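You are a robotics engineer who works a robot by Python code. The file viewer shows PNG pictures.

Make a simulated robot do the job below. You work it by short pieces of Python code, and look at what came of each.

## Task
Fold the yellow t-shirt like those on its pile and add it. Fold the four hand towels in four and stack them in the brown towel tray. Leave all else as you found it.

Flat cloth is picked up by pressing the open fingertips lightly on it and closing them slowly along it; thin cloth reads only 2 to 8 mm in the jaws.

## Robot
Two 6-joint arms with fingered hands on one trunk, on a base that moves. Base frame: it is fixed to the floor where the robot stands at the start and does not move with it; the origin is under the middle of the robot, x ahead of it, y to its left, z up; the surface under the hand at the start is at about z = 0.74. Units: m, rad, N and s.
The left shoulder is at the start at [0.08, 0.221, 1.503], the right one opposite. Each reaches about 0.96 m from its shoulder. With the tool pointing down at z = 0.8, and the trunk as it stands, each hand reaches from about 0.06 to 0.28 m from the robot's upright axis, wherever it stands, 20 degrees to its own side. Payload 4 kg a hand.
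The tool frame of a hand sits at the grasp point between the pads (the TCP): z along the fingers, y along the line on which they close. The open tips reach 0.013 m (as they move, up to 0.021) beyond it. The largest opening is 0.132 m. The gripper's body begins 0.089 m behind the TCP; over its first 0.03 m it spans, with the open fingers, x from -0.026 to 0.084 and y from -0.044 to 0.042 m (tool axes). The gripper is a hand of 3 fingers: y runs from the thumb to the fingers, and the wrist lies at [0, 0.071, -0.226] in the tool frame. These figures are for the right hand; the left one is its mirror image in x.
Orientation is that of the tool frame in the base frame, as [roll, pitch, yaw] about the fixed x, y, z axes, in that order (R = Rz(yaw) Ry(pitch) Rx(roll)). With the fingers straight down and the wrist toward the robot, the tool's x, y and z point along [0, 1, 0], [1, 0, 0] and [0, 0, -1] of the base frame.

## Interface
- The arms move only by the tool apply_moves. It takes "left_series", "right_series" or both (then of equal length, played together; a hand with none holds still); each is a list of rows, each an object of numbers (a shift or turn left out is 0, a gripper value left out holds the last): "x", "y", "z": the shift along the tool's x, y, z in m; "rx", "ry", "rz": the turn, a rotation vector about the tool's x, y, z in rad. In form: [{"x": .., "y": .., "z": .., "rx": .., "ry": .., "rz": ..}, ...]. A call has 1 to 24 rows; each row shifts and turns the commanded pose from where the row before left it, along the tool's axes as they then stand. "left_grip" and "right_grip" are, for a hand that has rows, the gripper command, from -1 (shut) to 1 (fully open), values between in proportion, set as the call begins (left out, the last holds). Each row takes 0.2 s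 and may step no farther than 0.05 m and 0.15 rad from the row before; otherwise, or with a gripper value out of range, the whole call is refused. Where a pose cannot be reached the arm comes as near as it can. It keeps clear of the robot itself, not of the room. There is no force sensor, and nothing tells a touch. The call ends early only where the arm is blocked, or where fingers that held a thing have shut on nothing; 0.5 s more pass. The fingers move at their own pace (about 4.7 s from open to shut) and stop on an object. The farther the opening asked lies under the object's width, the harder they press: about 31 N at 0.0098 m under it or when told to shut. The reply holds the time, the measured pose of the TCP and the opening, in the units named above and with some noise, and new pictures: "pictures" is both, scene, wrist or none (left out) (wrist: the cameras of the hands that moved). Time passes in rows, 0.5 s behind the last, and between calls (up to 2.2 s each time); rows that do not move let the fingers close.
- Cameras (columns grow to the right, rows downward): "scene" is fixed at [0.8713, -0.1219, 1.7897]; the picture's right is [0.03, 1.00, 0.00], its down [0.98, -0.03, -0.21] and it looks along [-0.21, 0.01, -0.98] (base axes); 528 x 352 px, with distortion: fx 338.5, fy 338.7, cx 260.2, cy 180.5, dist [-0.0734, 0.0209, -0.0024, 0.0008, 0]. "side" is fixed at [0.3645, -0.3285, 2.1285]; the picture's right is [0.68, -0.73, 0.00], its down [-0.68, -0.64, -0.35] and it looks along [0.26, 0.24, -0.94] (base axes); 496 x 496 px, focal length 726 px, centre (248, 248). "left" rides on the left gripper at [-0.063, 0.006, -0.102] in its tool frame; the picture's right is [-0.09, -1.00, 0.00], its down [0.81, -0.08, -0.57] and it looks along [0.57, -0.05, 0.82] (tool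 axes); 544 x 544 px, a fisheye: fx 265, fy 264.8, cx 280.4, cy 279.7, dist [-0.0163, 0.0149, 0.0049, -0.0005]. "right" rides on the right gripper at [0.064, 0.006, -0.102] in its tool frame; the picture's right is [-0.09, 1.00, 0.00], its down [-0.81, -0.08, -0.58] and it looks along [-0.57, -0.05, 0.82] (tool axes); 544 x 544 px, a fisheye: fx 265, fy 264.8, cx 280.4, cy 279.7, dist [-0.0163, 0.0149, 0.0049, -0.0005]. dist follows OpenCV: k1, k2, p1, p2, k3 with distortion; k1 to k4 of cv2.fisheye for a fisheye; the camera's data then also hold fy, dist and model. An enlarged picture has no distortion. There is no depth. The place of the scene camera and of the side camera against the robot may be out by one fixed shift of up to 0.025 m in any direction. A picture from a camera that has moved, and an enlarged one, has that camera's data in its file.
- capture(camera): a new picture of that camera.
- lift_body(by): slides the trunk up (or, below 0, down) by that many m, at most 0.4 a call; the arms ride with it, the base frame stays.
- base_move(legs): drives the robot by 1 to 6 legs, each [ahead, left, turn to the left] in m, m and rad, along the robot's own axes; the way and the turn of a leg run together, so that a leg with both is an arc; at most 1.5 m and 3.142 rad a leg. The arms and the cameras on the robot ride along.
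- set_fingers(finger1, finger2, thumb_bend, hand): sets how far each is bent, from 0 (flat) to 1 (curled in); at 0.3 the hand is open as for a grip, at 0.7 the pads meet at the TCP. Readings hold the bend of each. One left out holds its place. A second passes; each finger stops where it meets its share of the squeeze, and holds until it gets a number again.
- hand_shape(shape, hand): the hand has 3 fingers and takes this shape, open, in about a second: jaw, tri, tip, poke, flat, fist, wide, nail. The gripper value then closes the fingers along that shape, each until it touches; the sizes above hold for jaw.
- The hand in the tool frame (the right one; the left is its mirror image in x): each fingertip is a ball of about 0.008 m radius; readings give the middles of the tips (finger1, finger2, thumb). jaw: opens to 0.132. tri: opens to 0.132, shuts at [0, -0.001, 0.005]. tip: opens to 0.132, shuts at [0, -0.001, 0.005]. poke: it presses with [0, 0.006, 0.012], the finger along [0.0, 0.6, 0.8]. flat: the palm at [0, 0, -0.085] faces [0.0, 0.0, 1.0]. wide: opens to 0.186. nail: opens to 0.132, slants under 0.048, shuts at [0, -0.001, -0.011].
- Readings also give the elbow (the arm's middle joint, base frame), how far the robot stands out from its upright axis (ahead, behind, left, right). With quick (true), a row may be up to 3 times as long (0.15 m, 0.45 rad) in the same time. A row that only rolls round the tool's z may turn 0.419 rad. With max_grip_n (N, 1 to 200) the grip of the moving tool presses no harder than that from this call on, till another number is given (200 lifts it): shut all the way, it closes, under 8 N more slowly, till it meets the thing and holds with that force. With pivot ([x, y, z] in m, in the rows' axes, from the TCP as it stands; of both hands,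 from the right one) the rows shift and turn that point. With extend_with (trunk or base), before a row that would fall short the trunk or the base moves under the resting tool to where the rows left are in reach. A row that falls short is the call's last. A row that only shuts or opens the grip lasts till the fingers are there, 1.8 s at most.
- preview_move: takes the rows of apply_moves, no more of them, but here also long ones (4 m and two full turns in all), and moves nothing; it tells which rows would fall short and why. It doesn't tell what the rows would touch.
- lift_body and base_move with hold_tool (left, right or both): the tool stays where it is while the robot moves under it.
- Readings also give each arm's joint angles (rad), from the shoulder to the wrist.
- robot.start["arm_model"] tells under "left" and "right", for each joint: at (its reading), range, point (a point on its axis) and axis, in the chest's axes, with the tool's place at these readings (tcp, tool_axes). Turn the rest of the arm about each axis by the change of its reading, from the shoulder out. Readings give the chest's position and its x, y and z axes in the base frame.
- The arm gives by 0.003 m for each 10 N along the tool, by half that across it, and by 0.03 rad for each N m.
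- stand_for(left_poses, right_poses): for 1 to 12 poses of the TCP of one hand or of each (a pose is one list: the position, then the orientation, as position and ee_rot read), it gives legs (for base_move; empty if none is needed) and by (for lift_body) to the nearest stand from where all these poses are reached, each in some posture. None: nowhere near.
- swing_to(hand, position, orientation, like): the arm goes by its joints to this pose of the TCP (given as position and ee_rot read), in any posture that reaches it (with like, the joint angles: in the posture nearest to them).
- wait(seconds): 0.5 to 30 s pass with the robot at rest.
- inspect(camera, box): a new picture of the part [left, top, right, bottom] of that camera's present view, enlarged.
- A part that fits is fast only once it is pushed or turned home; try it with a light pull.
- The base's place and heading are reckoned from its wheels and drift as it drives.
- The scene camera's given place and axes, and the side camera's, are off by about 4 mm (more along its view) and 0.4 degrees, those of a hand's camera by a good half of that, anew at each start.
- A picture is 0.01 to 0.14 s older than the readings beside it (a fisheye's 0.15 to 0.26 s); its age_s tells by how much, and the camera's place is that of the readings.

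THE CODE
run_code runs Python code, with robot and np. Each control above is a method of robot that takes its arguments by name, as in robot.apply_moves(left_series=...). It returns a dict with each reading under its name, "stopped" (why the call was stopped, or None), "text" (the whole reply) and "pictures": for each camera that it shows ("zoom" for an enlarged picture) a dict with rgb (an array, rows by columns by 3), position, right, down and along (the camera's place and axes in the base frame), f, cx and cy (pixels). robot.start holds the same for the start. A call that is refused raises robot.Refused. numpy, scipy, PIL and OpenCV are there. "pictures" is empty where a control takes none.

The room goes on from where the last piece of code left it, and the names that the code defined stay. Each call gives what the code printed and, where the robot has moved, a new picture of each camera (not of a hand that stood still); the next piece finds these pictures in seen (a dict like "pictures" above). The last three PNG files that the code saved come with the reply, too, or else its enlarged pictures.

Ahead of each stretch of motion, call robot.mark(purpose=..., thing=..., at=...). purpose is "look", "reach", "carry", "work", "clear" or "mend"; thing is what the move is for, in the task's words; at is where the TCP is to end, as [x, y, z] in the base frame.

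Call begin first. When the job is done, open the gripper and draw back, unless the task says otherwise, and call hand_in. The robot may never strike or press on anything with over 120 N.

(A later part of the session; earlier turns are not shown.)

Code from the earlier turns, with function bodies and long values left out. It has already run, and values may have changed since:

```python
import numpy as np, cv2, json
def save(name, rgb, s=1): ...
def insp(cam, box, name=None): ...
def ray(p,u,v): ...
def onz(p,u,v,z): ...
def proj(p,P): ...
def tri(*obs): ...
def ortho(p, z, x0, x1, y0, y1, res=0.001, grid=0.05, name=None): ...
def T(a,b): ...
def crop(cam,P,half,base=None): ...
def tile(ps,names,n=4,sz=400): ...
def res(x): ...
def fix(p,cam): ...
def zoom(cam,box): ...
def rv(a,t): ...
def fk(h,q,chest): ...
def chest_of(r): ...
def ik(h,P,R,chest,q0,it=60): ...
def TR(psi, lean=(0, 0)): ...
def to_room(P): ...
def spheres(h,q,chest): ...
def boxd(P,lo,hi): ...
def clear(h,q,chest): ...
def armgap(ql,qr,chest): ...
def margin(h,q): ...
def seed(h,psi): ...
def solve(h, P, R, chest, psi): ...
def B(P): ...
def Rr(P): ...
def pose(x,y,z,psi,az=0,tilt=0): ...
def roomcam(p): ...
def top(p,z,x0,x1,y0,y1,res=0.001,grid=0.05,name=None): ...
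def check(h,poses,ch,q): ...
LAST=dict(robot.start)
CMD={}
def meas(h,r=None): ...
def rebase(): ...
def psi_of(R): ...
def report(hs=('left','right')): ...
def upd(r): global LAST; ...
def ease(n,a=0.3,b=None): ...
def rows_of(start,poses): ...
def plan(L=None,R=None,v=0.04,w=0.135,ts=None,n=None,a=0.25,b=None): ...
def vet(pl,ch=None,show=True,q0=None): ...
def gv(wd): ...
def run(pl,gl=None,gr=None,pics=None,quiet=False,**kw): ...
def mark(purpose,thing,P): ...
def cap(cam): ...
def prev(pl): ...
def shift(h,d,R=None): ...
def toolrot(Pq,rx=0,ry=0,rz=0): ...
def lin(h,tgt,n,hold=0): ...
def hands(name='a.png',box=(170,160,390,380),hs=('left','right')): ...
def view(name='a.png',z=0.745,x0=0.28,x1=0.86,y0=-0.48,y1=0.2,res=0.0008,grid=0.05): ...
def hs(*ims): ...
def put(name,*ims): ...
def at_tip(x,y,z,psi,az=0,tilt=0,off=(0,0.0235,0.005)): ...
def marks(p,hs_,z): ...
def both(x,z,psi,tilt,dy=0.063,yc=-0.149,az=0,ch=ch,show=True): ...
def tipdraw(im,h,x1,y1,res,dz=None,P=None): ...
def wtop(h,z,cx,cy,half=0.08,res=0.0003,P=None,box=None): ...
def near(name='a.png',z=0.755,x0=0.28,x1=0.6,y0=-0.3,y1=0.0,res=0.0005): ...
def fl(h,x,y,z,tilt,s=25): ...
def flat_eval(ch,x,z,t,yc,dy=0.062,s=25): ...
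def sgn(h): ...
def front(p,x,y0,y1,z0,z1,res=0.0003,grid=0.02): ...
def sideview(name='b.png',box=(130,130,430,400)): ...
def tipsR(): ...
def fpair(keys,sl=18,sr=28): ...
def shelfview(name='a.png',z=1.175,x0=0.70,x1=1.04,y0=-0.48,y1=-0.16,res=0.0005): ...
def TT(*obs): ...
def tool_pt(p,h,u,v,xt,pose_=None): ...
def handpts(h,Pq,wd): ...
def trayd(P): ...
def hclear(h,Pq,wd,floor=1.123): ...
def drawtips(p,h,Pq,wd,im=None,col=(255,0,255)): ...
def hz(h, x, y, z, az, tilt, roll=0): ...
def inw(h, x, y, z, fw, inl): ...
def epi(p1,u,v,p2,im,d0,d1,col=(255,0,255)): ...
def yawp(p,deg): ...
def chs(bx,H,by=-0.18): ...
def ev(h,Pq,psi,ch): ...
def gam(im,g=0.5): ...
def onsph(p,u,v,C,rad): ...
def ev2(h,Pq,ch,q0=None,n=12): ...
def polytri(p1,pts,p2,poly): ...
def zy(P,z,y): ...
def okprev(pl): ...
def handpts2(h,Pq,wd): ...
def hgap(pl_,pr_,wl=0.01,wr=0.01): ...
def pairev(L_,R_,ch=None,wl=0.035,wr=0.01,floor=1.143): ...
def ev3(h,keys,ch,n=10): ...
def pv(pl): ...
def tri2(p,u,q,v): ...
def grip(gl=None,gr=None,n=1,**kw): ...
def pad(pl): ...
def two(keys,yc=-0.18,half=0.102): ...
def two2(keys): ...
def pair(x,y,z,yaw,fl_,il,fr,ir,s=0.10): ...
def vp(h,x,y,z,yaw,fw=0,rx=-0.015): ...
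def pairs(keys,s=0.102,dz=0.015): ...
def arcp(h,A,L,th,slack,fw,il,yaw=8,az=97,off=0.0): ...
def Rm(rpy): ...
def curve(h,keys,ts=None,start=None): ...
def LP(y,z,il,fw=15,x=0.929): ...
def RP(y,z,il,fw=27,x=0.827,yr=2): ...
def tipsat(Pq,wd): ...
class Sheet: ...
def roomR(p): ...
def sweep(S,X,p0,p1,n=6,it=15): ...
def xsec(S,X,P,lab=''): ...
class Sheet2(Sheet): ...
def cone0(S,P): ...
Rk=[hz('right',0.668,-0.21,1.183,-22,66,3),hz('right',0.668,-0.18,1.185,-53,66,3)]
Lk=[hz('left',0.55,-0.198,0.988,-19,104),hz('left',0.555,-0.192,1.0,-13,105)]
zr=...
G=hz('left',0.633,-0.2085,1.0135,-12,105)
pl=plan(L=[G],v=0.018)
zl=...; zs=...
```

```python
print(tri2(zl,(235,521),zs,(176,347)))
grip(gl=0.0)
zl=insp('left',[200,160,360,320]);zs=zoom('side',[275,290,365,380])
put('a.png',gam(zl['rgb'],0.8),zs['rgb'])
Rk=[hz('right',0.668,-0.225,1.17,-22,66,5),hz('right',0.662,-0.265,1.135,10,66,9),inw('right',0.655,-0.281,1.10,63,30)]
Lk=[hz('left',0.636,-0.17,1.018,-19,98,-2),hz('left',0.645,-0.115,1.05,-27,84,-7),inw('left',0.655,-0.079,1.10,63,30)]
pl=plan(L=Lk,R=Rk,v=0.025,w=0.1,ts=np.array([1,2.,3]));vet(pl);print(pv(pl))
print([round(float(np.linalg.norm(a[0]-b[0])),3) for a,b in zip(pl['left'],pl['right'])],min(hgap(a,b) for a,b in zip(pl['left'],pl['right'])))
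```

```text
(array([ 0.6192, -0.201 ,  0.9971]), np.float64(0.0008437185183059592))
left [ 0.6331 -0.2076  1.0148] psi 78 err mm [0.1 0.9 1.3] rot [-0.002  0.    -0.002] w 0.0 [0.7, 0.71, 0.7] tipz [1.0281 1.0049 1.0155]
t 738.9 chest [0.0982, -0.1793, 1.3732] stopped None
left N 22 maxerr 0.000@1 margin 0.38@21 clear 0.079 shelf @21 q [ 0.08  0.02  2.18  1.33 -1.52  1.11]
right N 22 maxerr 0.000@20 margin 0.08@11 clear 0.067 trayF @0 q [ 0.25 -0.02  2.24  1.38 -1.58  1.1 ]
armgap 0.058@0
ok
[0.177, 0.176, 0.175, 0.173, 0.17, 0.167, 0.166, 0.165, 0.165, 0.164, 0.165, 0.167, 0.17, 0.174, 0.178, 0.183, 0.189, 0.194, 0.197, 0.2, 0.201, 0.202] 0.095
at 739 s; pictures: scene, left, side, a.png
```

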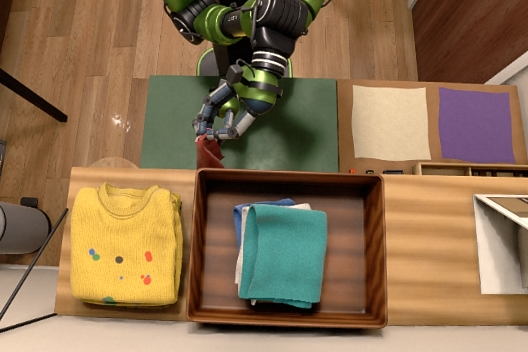

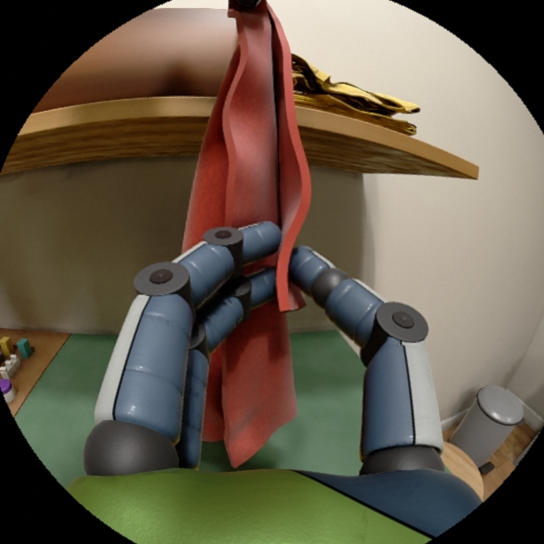

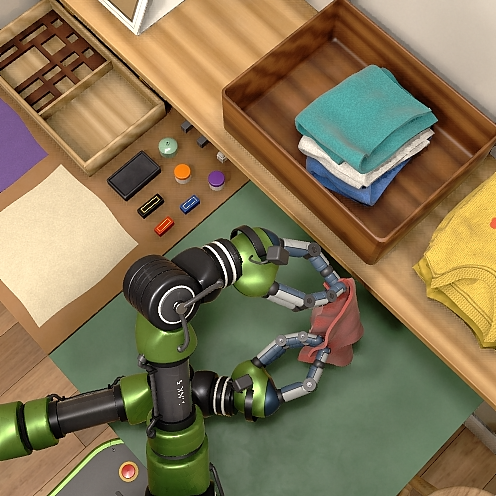

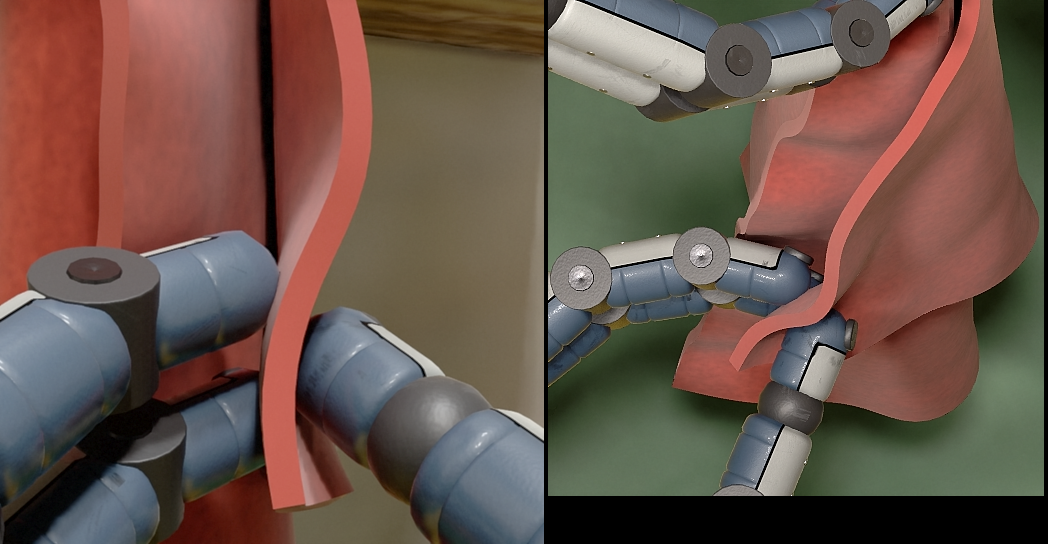

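```python
Rk=[hz('right',0.668,-0.195,1.183,-40,66,3),hz('right',0.668,-0.23,1.17,-8,66,5),hz('right',0.66,-0.262,1.14,26,68,10)]
Lk=[hz('left',0.595,-0.188,1.035,-16,102,0),hz('left',0.60,-0.115,1.08,-24,88,-4),hz('left',0.645,-0.10,1.135,-30,70,-10)]
pl=plan(L=Lk,R=Rk,v=0.022,w=0.1,ts=np.array([0.8,2.,3.2]));vet(pl);ok=okprev(pl)
print([round(float(np.linalg.norm(a[0]-b[0])),3) for a,b in zip(pl['left'],pl['right'])],min(hgap(a,b) for a,b in zip(pl['left'],pl['right'])))
```

```text
left N 21 maxerr 0.000@3 margin 0.26@16 clear 0.095 shelf @20 q [ 0.    0.01  2.29  1.25 -1.46  1.14]
right N 21 maxerr 0.000@2 margin 0.08@13 clear 0.067 trayF @0 q [ 0.14 -0.    2.35  1.21 -1.48  1.21]
armgap 0.043@4
[0.177, 0.176, 0.175, 0.174, 0.171, 0.168, 0.163, 0.158, 0.156, 0.156, 0.159, 0.161, 0.161, 0.159, 0.158, 0.158, 0.159, 0.16, 0.161, 0.162, 0.163] 0.08
at 739 s; pictures: scene, side
```

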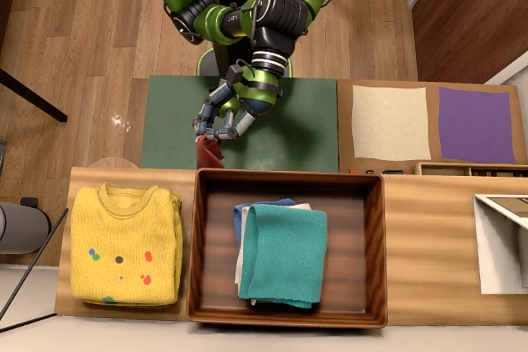

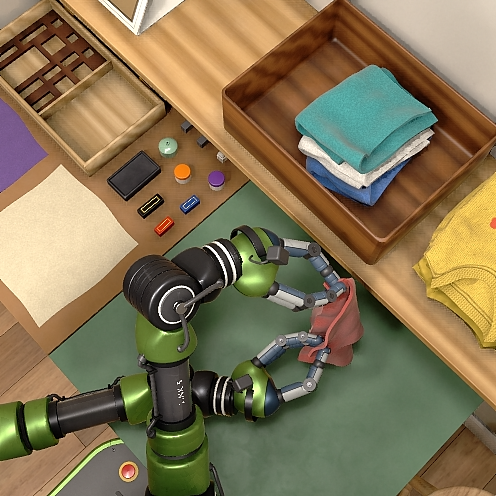

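```python
if okprev(pl):
    mark('carry','red hand towel',Lk[-1])
    run(pl)
    zr=insp('right',[170,180,380,390]);zl=insp('left',[200,150,480,400]);zs=zoom('side',[255,260,395,400]);zc=zoom('scene',[160,105,280,180])
    put('a.png',gam(zr['rgb'],0.8),gam(zl['rgb'],0.8));put('b.png',zs['rgb'],zc['rgb'])
```

```text
left [ 0.6456 -0.1002  1.1359] psi 63 err mm [ 0.6 -0.2  0.9] rot [ 0.    -0.004 -0.   ] w 0.0 [0.7, 0.72, 0.7] tipz [1.1439 1.1222 1.1352]
right [ 0.6606 -0.2624  1.1409] psi -68 err mm [ 0.6 -0.4  0.9] rot [-0.002 -0.003  0.   ] w 0.0 [0.72, 0.71, 0.7] tipz [1.1485 1.1267 1.1405]
t 743.9 chest [0.0983, -0.1802, 1.3732] stopped None
at 745 s; pictures: scene, right, left, side, a.png, b.png
```

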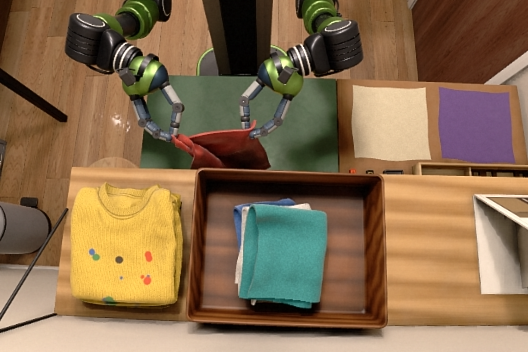

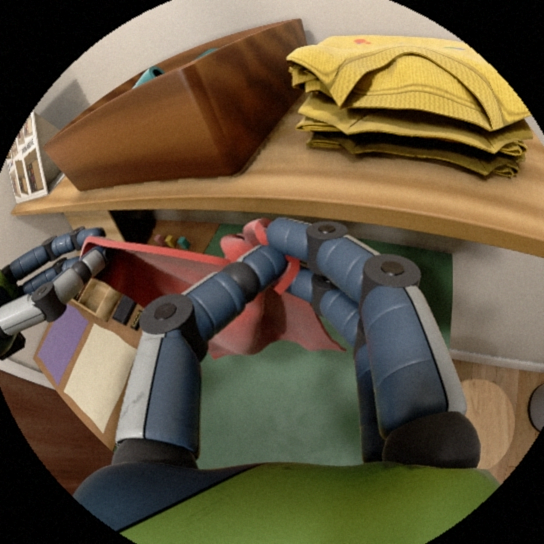

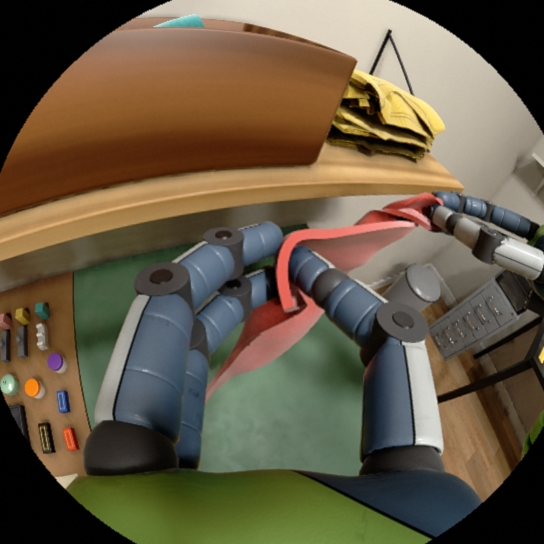

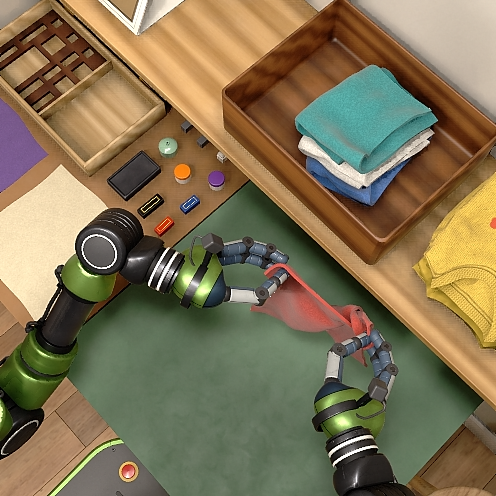

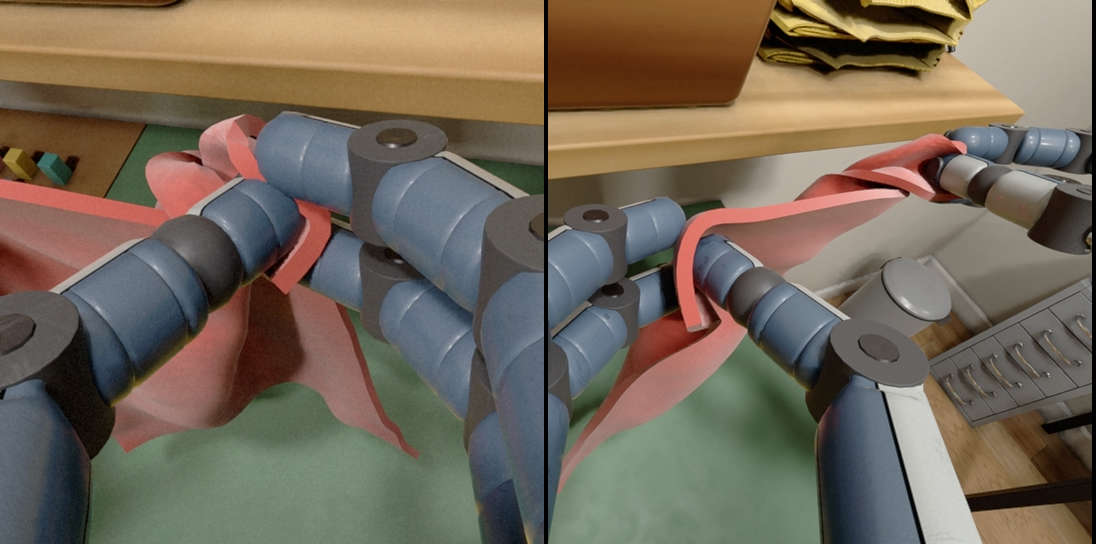

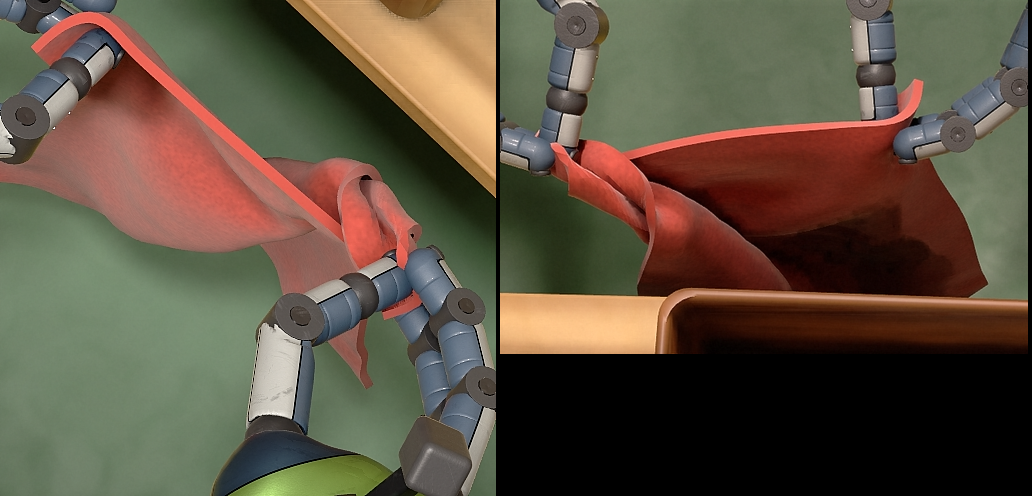

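```python
Lk=[hz('left',0.66,-0.115,1.175,-4,66,-5),hz('left',0.665,-0.145,1.185,24,66,-3)]
Rk=[hz('right',0.64,-0.245,1.09,23,84,5),hz('right',0.622,-0.205,1.042,17,100,0)]
pl=plan(L=Lk,R=Rk,v=0.022,w=0.09,ts=np.array([1,2.]));vet(pl);ok=okprev(pl)
print([round(float(np.linalg.norm(a[0]-b[0])),3) for a,b in zip(pl['left'],pl['right'])],min(hgap(a,b,0.004,0.004) for a,b in zip(pl['left'],pl['right'])),hgap(Lk[-1],Rk[-1],0.004,0.045))
print(ev3('right',Rk+[hz('right',0.55,-0.215,0.99,15,104)],chest_of(LAST)))
```

```text
left N 15 maxerr 0.000@0 margin 0.12@7 clear 0.096 shelf @0 q [-0.71  0.23  2.3  -0.35 -1.27  2.1 ]
right N 15 maxerr 0.000@1 margin 0.21@0 clear 0.086 shelf @0 q [-0.17 -0.37  2.03  1.67 -0.78 -0.12]
armgap 0.098@11
[0.162, 0.161, 0.159, 0.157, 0.156, 0.156, 0.156, 0.157, 0.157, 0.157, 0.158, 0.159, 0.16, 0.161, 0.161] 0.089 0.094
e0.000 m0.61 (path 0.21) c0.127 q[ 1.93  2.05 -0.76 -0.63]
at 747 s; pictures: scene, side
```

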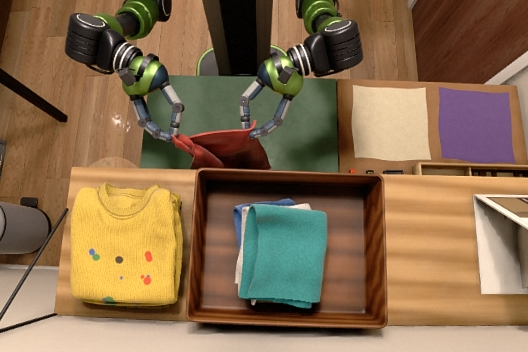

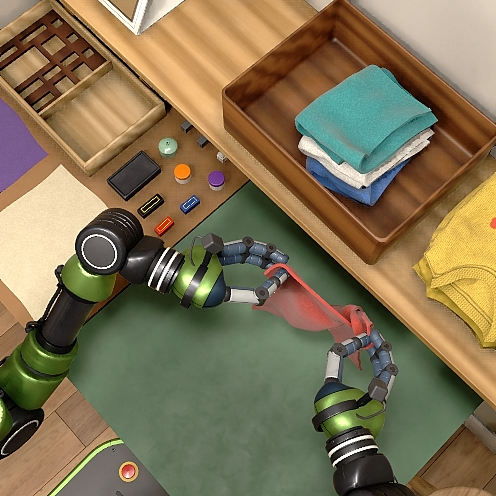

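```python
mark('mend','red hand towel',Rk[-1])
run(pl,quiet=True)
k1=hz('right',0.585,-0.212,1.012,16,103);k2=hz('right',0.55,-0.215,0.985,15,104)
pl=plan(R=[k1,k2],v=0.018);pl={'right':[CMD['right']]*2+pl['right']};vet(pl)
if okprev(pl):
    mark('mend','red hand towel',k2)
    run(pl,gr=0.034)
    zr=insp('right',[170,100,390,320]);zl=insp('left',[160,260,360,460]);zs=zoom('side',[250,250,390,390])
    put('a.png',gam(zr['rgb'],0.8),gam(zl['rgb'],0.8),zs['rgb'])
```

```text
right N 9 maxerr 0.000@8 margin 0.54@0 clear 0.122 table @8 q [-0.25 -0.53  1.92  2.06 -0.77 -0.65]
armgap 0.103@0
right [ 0.5507 -0.2152  0.9852] psi -75 err mm [ 0.7 -0.2  0.2] rot [ 0.002 -0.001 -0.006] w 0.034 [0.6, 0.6, 0.59] tipz [0.9983 0.9754 0.9867]
t 754.6 chest [0.0973, -0.1809, 1.3732] stopped None
at 756 s; pictures: scene, right, left, side, a.png
```

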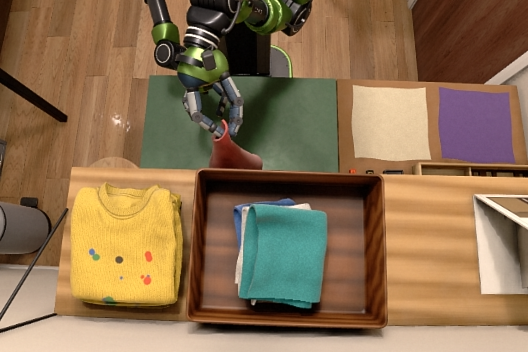

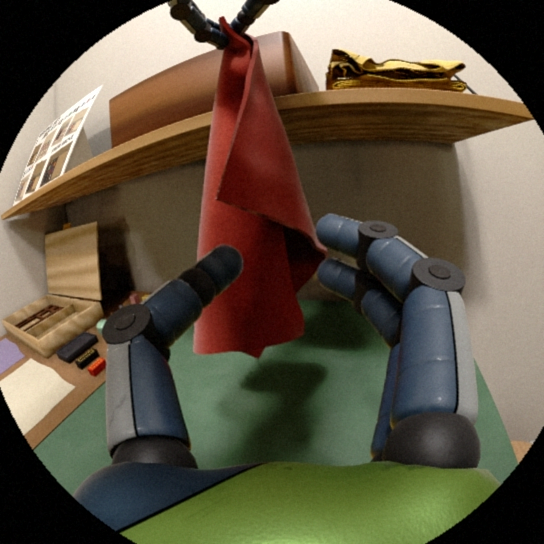

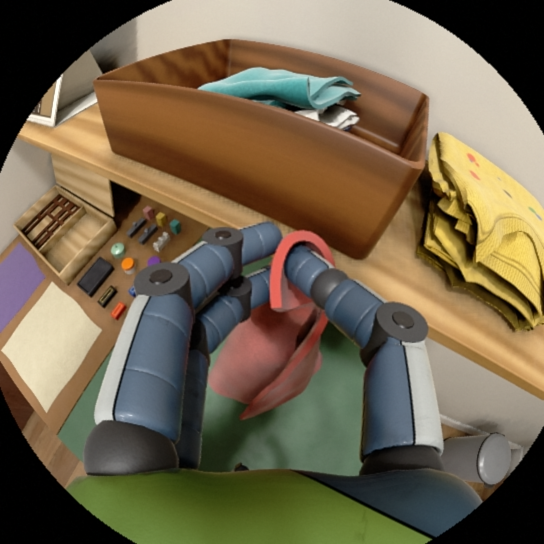

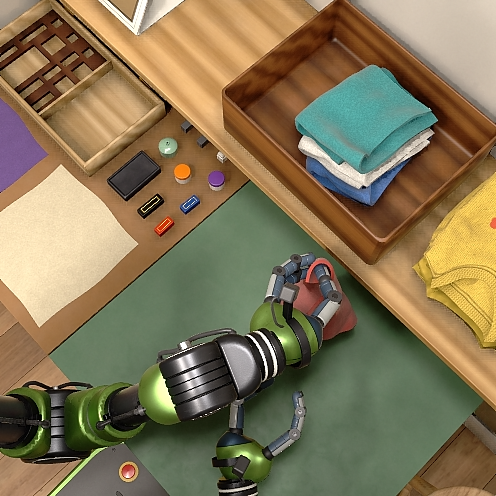

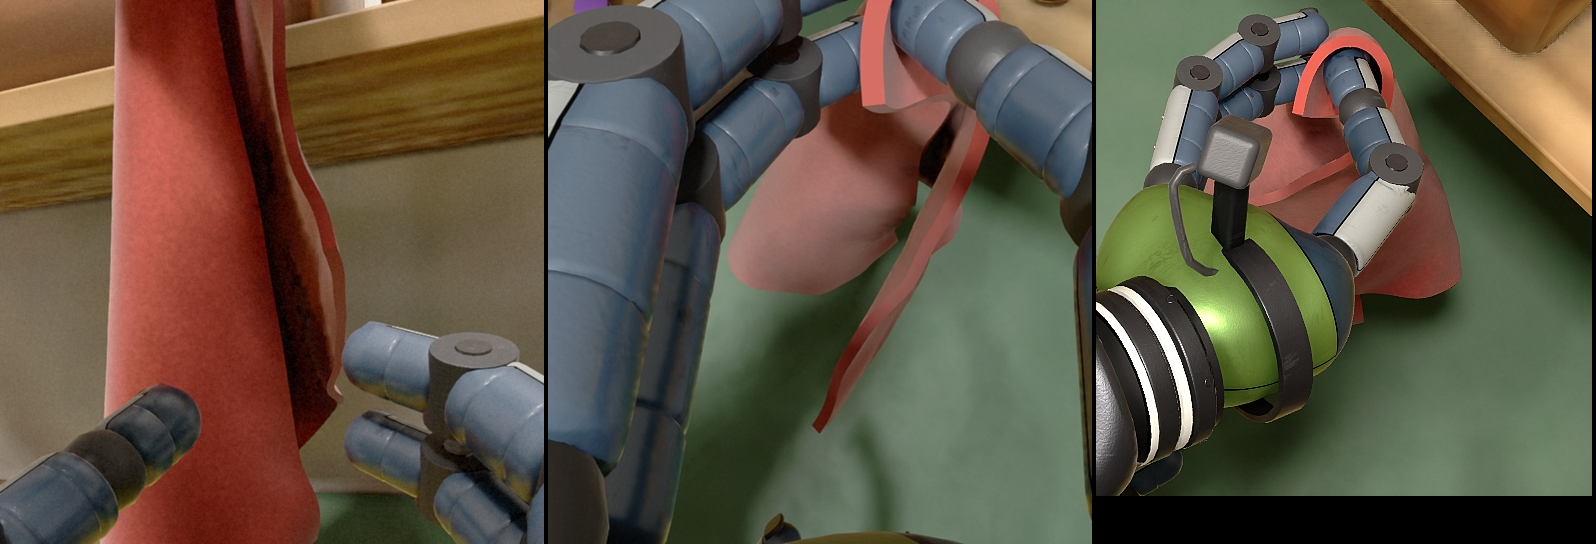

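```python
upd(robot.wait(seconds=3))
zr=insp('right',[170,100,390,320]);zl=insp('left',[180,280,380,480]);zs=zoom('side',[250,250,390,390]);zrb=insp('right',[170,100,390,320])
put('a.png',gam(zr['rgb'],0.8),gam(zl['rgb'],0.8),gam(zrb['rgb'],0.8))
```

```text
at 763 s; pictures: scene, side, a.png
```

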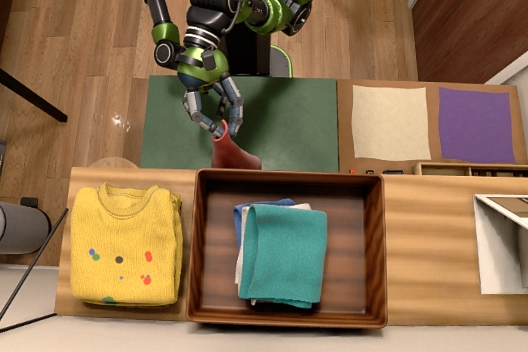

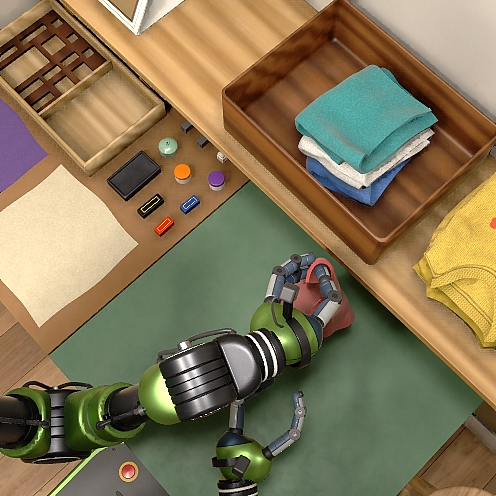

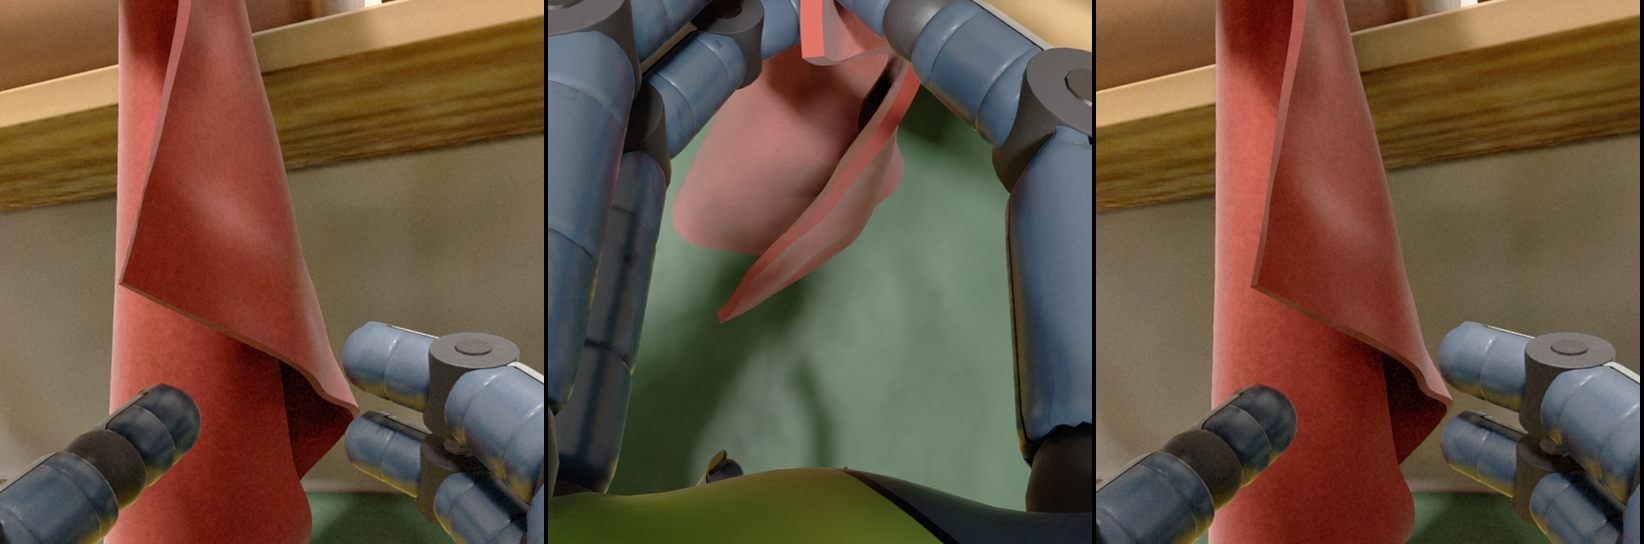

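```python
print(tri2(zr,(122,284),zl,(174,321)),tri2(zrb,(160,287),zl,(174,321)))
put('b.png',top(zl,0.99,0.55,0.72,-0.24,-0.05,0.0004,0.02))
ch=chest_of(LAST)
for az in(40,50,55):
    Lk=[hz('left',0.668,-0.17,1.185,az,66,-3)];Rk=[hz('right',0.535,-0.185,0.985,11,104)]
    pl=plan(L=Lk,R=Rk,v=0.02,w=0.06);vet(pl);print(pv(pl))
```

```text
(array([ 0.5939, -0.1572,  1.0185]), np.float64(0.003854324974056525)) (array([ 0.5968, -0.1623,  1.0166]), np.float64(0.007927897021472249))
left N 7 maxerr 0.000@0 margin 0.28@0 clear 0.085 trayF @6 q [-0.85  0.36  2.07 -0.75 -1.33  2.36]
right N 7 maxerr 0.000@5 margin 0.42@6 clear 0.122 table @0 q [-0.54 -0.54  1.92  2.45 -0.49 -1.03]
armgap 0.037@6
ok
left N 11 maxerr 0.000@0 margin 0.27@0 clear 0.078 trayF @10 q [-0.87  0.44  1.95 -0.92 -1.4   2.49]
right N 11 maxerr 0.000@1 margin 0.42@10 clear 0.122 table @0 q [-0.54 -0.54  1.92  2.44 -0.49 -1.03]
armgap 0.023@10
ok
left N 13 maxerr 0.000@11 margin 0.27@0 clear 0.073 trayF @12 q [-0.88  0.48  1.88 -1.   -1.44  2.56]
right N 13 maxerr 0.000@11 margin 0.42@12 clear 0.122 table @0 q [-0.54 -0.54  1.92  2.44 -0.49 -1.03]
armgap 0.018@12
ok
at 763 s; pictures: scene, side, b.png
```

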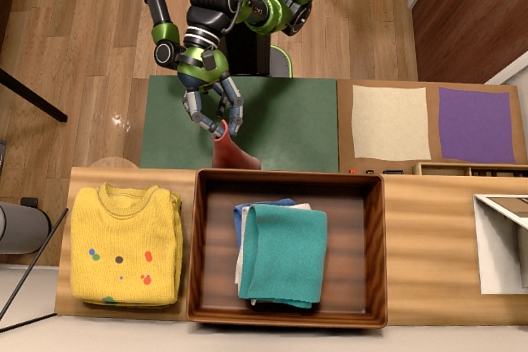

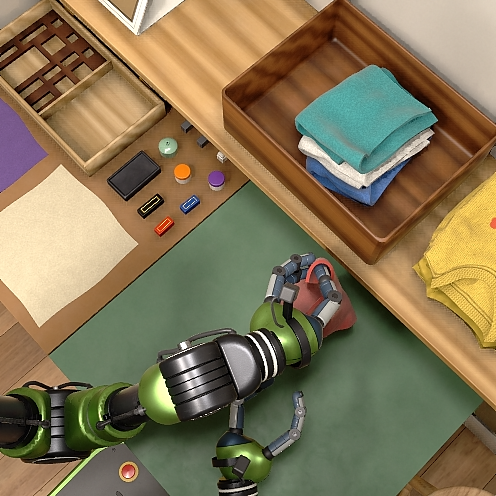

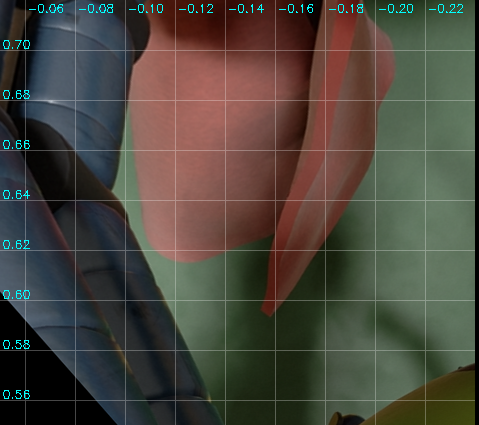

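```python
Lk=[hz('left',0.668,-0.162,1.185,50,66,-3)];Rk=[hz('right',0.54,-0.205,1.0,10,104)]
pl=plan(L=Lk,R=Rk,v=0.02,w=0.05,a=0.4);vet(pl)
if okprev(pl):
    mark('mend','red hand towel',Rk[-1])
    run(pl,quiet=True);upd(robot.wait(seconds=1.5));report()
    zr=insp('right',[190,130,370,310]);zl=insp('left',[200,300,360,460]);zrb=insp('right',[190,130,370,310])
    put('a.png',gam(zr['rgb'],0.8),gam(zl['rgb'],0.8),gam(zrb['rgb'],0.8))
```

```text
left N 16 maxerr 0.000@12 margin 0.27@0 clear 0.075 trayF @15 q [-0.86  0.43  1.97 -0.91 -1.4   2.48]
right N 16 maxerr 0.000@11 margin 0.57@15 clear 0.122 table @0 q [-0.45 -0.56  1.98  2.29 -0.52 -0.87]
armgap 0.027@15
left [ 0.6682 -0.1616  1.1859] psi 141 err mm [0.2 0.4 0.9] rot [ 0.004  0.004 -0.003] w 0.0 [0.7, 0.72, 0.7] tipz [1.1935 1.1722 1.1837]
right [ 0.5411 -0.2056  0.9996] psi -80 err mm [ 1.1 -0.6 -0.4] rot [ 0.002 -0.001  0.001] w 0.034 [0.6, 0.6, 0.59] tipz [1.0127 0.9898 1.0011]
t 768.5 chest [0.0976, -0.1814, 1.3732] stopped None
at 769 s; pictures: scene, right, left, side, a.png
```

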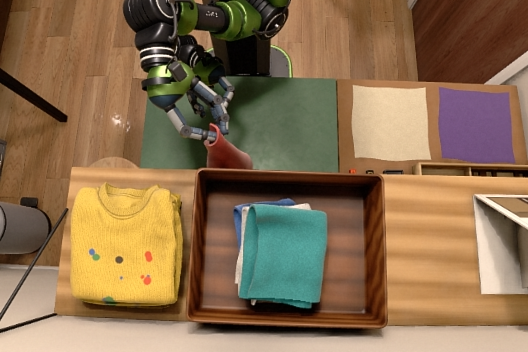

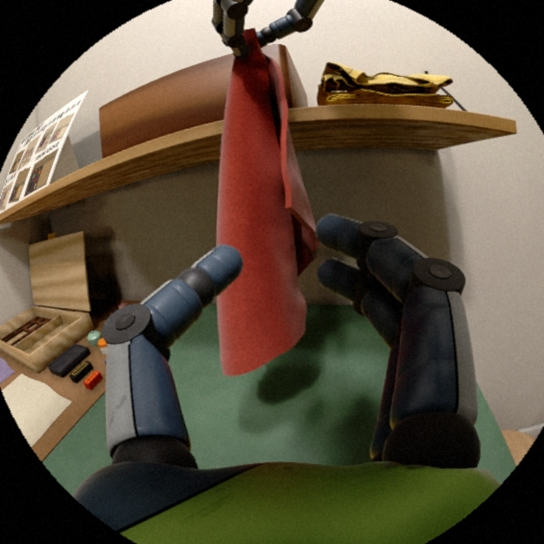

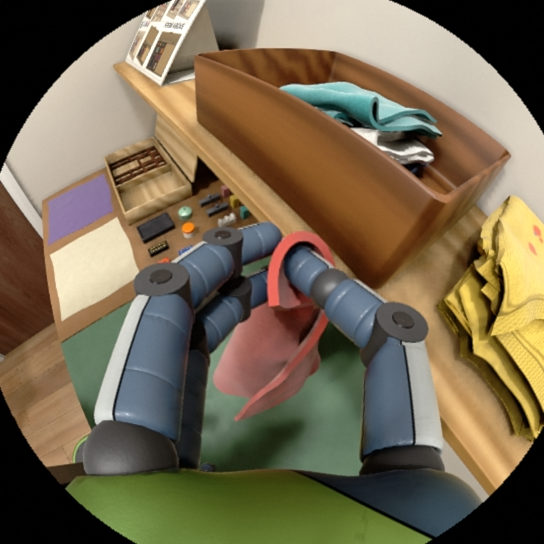

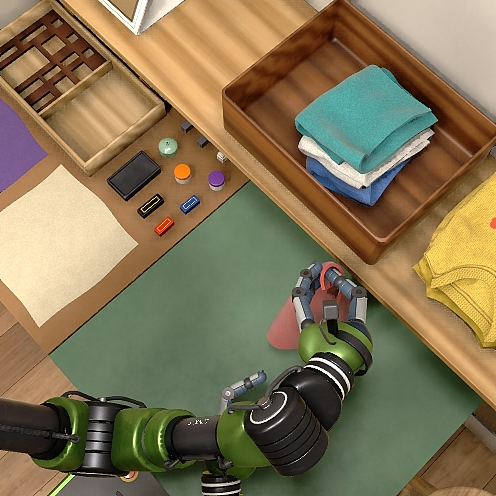

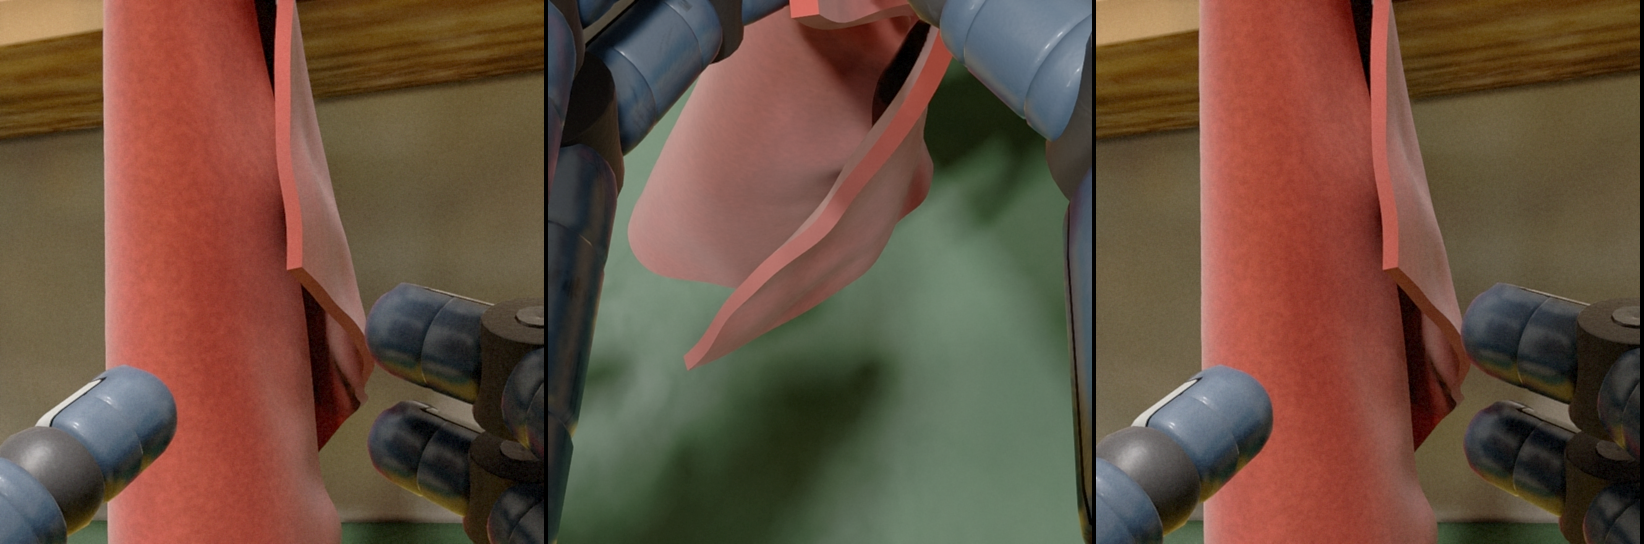

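```python
Cb=tri2(zrb,(295,269),zl,(140,364));print(Cb)
print('short');E2=polytri(zrb,[(295,235),(292,205),(286,170),(283,120)],zl,[(140,364),(170,325),(205,282),(250,250),(290,205),(335,150),(370,100)])
print('lower');E1=polytri(zrb,[(312,285),(330,305),(350,328)],zl,[(143,368),(190,342),(240,312),(290,285),(330,255),(355,220)])
put('b.png',top(zl,1.01,0.57,0.72,-0.26,-0.1,0.0003,0.02))
```

```text
(array([ 0.6104, -0.2008,  1.0183]), np.float64(0.002913652925152068))
short
(295, 235) [ 0.7257 -0.1801  1.0209] 0.0 [364. 108.]
(292, 205) [ 0.7248 -0.1801  1.0328] 0.0001 [370. 100.]
(286, 170) [ 0.636  -0.1955  1.0433] 0.001 [199. 289.]
(283, 120) [ 0.6374 -0.1955  1.0563] 0.001 [205. 282.]
lower
(312, 285) [ 0.6107 -0.2036  1.0139] 0.0001 [143. 368.]
(330, 305) [ 0.6244 -0.2061  1.0063] 0.0 [182. 346.]
(350, 328) [ 0.6467 -0.2092  0.9952] 0.0 [238. 313.]
at 769 s; pictures: b.png
```

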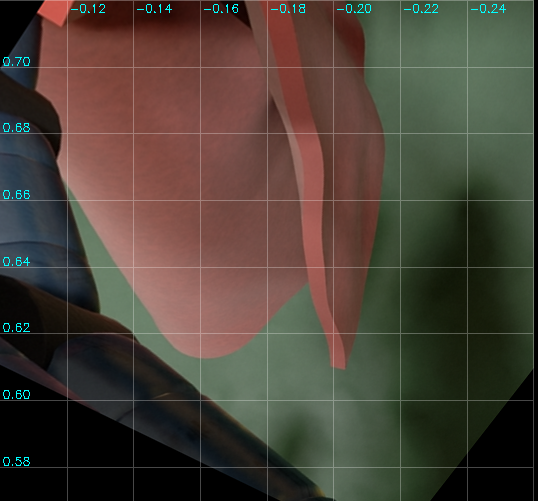

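```python
G=hz('right',0.6255,-0.2025,1.0245,8,102)
pl=plan(R=[hz('right',0.585,-0.206,1.014,8,103),G],v=0.018);vet(pl)
if okprev(pl):
    mark('mend','red hand towel',G)
    run(pl,gr=0.028)
    zr=insp('right',[200,170,360,330]);zl=insp('left',[190,350,310,470])
    put('a.png',gam(zr['rgb'],0.8),gam(zl['rgb'],0.8))
```

```text
right N 7 maxerr 0.000@6 margin 0.58@2 clear 0.141 table @0 q [-0.33 -0.38  1.96  1.89 -0.49 -0.41]
armgap 0.030@0
right [ 0.6262 -0.2026  1.025 ] psi -82 err mm [ 0.7 -0.1  0.5] rot [ 0.003 -0.007 -0.007] w 0.0276 [0.62, 0.62, 0.62] tipz [1.0375 1.0145 1.026 ]
t 770.4 chest [0.0979, -0.1812, 1.3732] stopped None
at 770 s; pictures: scene, right, side, a.png
```

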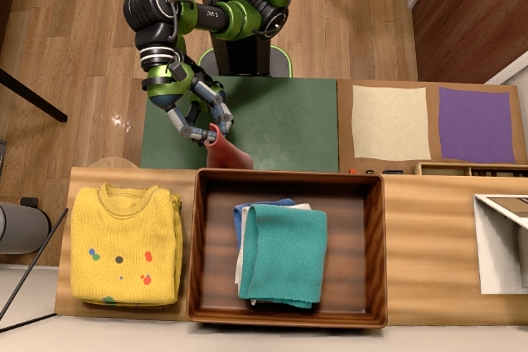

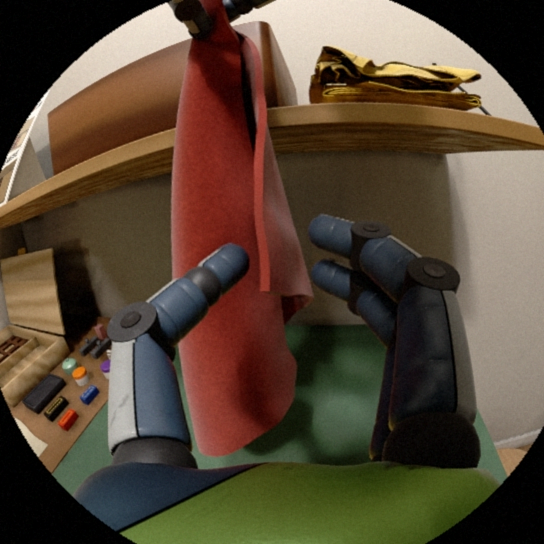

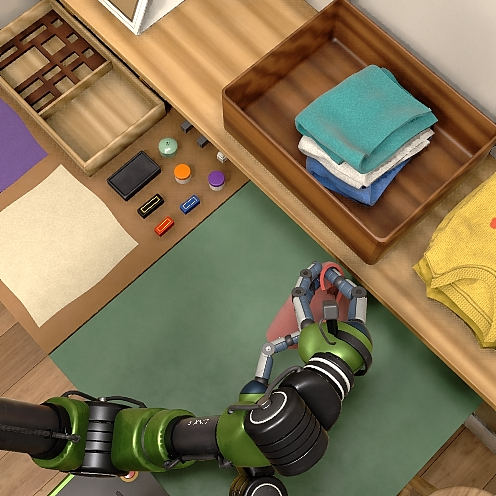

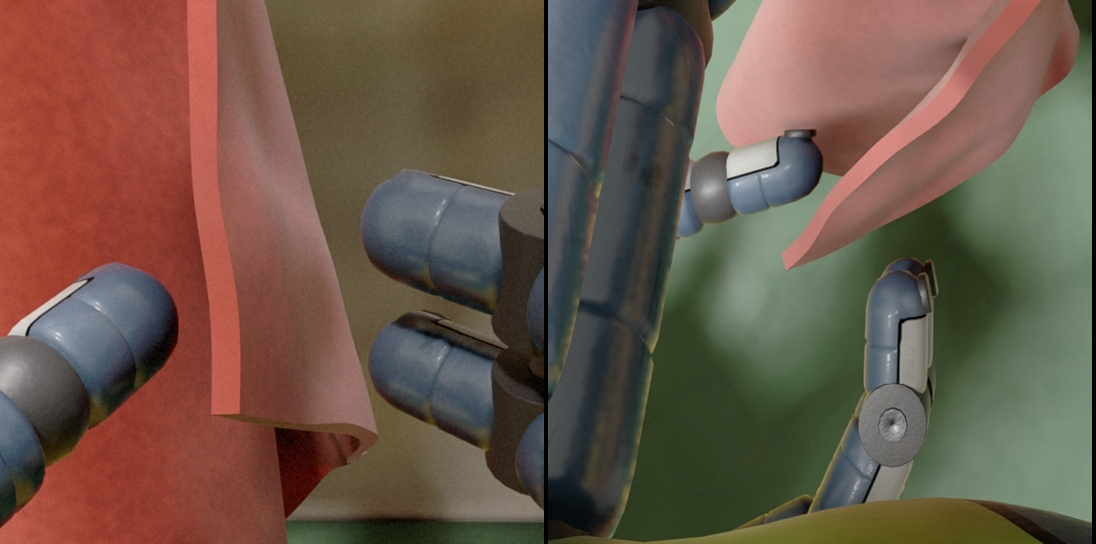

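```python
grip(gr=0.0)
Lk=[hz('left',0.668,-0.135,1.172,20,66,-5),hz('left',0.662,-0.098,1.135,-10,66,-9),inw('left',0.655,-0.084,1.10,63,30)]
Rk=[hz('right',0.63,-0.22,1.03,16,96,2),hz('right',0.642,-0.255,1.06,26,82,7),inw('right',0.655,-0.276,1.10,63,30)]
pl=plan(L=Lk,R=Rk,v=0.025,w=0.1,ts=np.array([1,2.,3]));vet(pl);ok=okprev(pl)
print([round(float(np.linalg.norm(a[0]-b[0])),3) for a,b in zip(pl['left'],pl['right'])],min(hgap(a,b) for a,b in zip(pl['left'],pl['right'])))
if ok and LAST['right_bend'][2]<0.73:
    mark('carry','red hand towel',Lk[-1])
    run(pl)
    zs=zoom('side',[240,240,400,400]);zc=zoom('scene',[160,105,290,185]);put('b.png',zs['rgb'],zc['rgb'])
```

```text
right [ 0.6262 -0.2026  1.0248] psi -82 err mm [ 0.7 -0.1  0.3] rot [ 0.002 -0.005 -0.008] w 0.0 [0.71, 0.71, 0.7] tipz [1.0374 1.0139 1.0263]
t 772.5 chest [0.0979, -0.1812, 1.3732] stopped None
left N 21 maxerr 0.000@19 margin 0.16@10 clear 0.075 trayF @0 q [ 0.07  0.02  2.18  1.33 -1.51  1.11]
right N 21 maxerr 0.000@1 margin 0.33@19 clear 0.079 shelf @20 q [ 0.23 -0.03  2.24  1.37 -1.56  1.1 ]
armgap 0.067@0
[0.171, 0.171, 0.172, 0.172, 0.171, 0.17, 0.17, 0.17, 0.169, 0.169, 0.17, 0.172, 0.175, 0.177, 0.18, 0.184, 0.187, 0.189, 0.191, 0.192, 0.192] 0.095
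left [ 0.655  -0.0828  1.1012] psi 63 err mm [-0.   1.2  1.2] rot [ 0.004 -0.     0.001] w 0.0 [0.7, 0.72, 0.7] tipz [1.1079 1.0874 1.1019]
right [ 0.655  -0.2755  1.1   ] psi -63 err mm [-0.   0.5  0. ] rot [ 0.001 -0.007 -0.004] w 0.0 [0.71, 0.71, 0.7] tipz [1.1076 1.0855 1.1   ]
t 777.7 chest [0.0983, -0.1802, 1.3732] stopped None
at 778 s; pictures: scene, right, left, side, b.png
```

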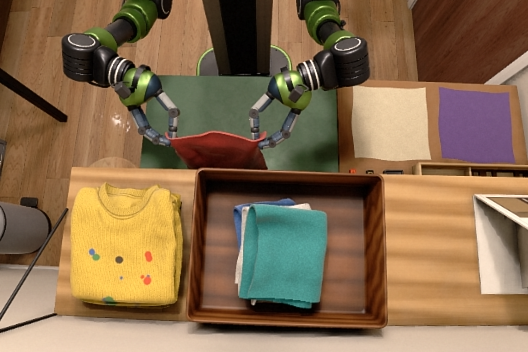

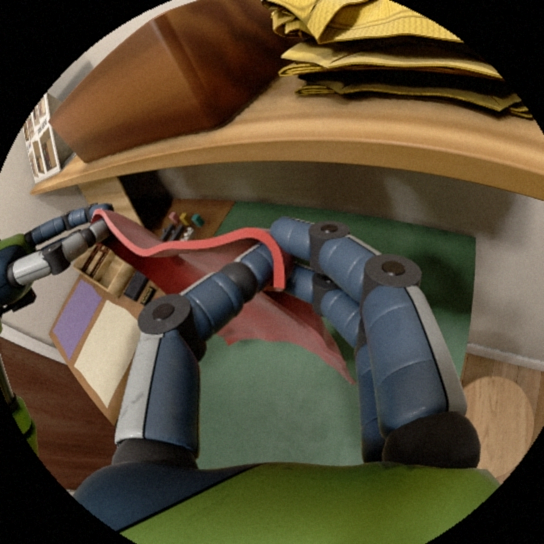

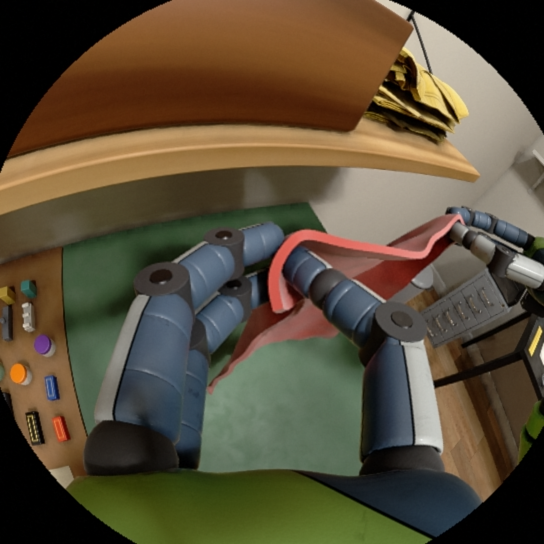

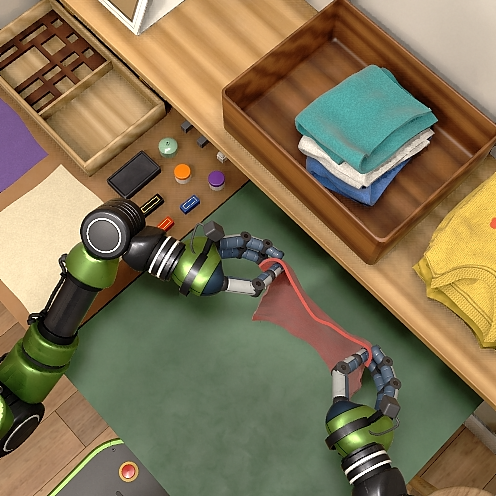

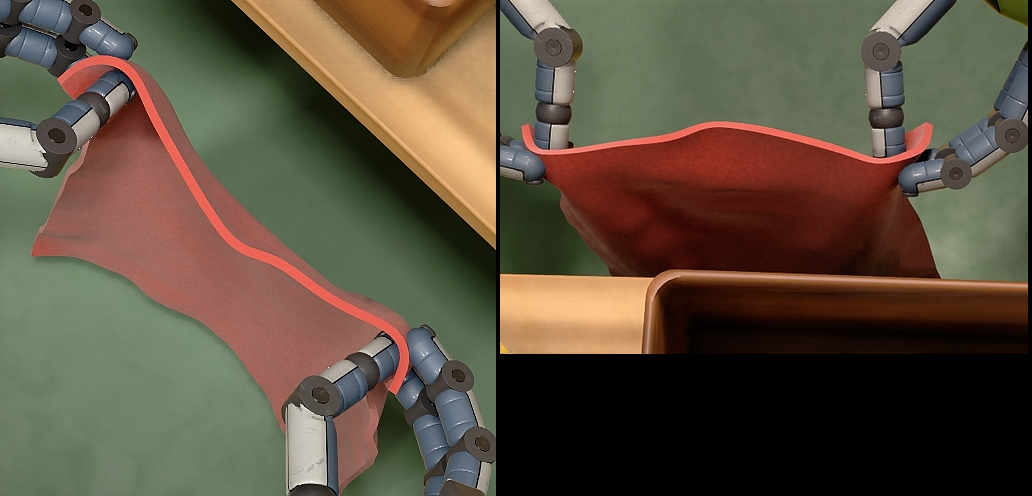

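```python
zl=insp('left',[190,320,290,420]);zr=insp('right',[280,310,380,410]);zl2=insp('left',[280,250,440,380]);zr2=insp('right',[180,280,280,380]);zs=zoom('side',[240,280,390,420])
put('a.png',gam(zl['rgb'],0.7),gam(zr2['rgb'],0.7),zs['rgb']);put('b.png',gam(zr['rgb'],0.7),gam(zl2['rgb'],0.7))
```

```text
at 779 s; pictures: a.png, b.png
```

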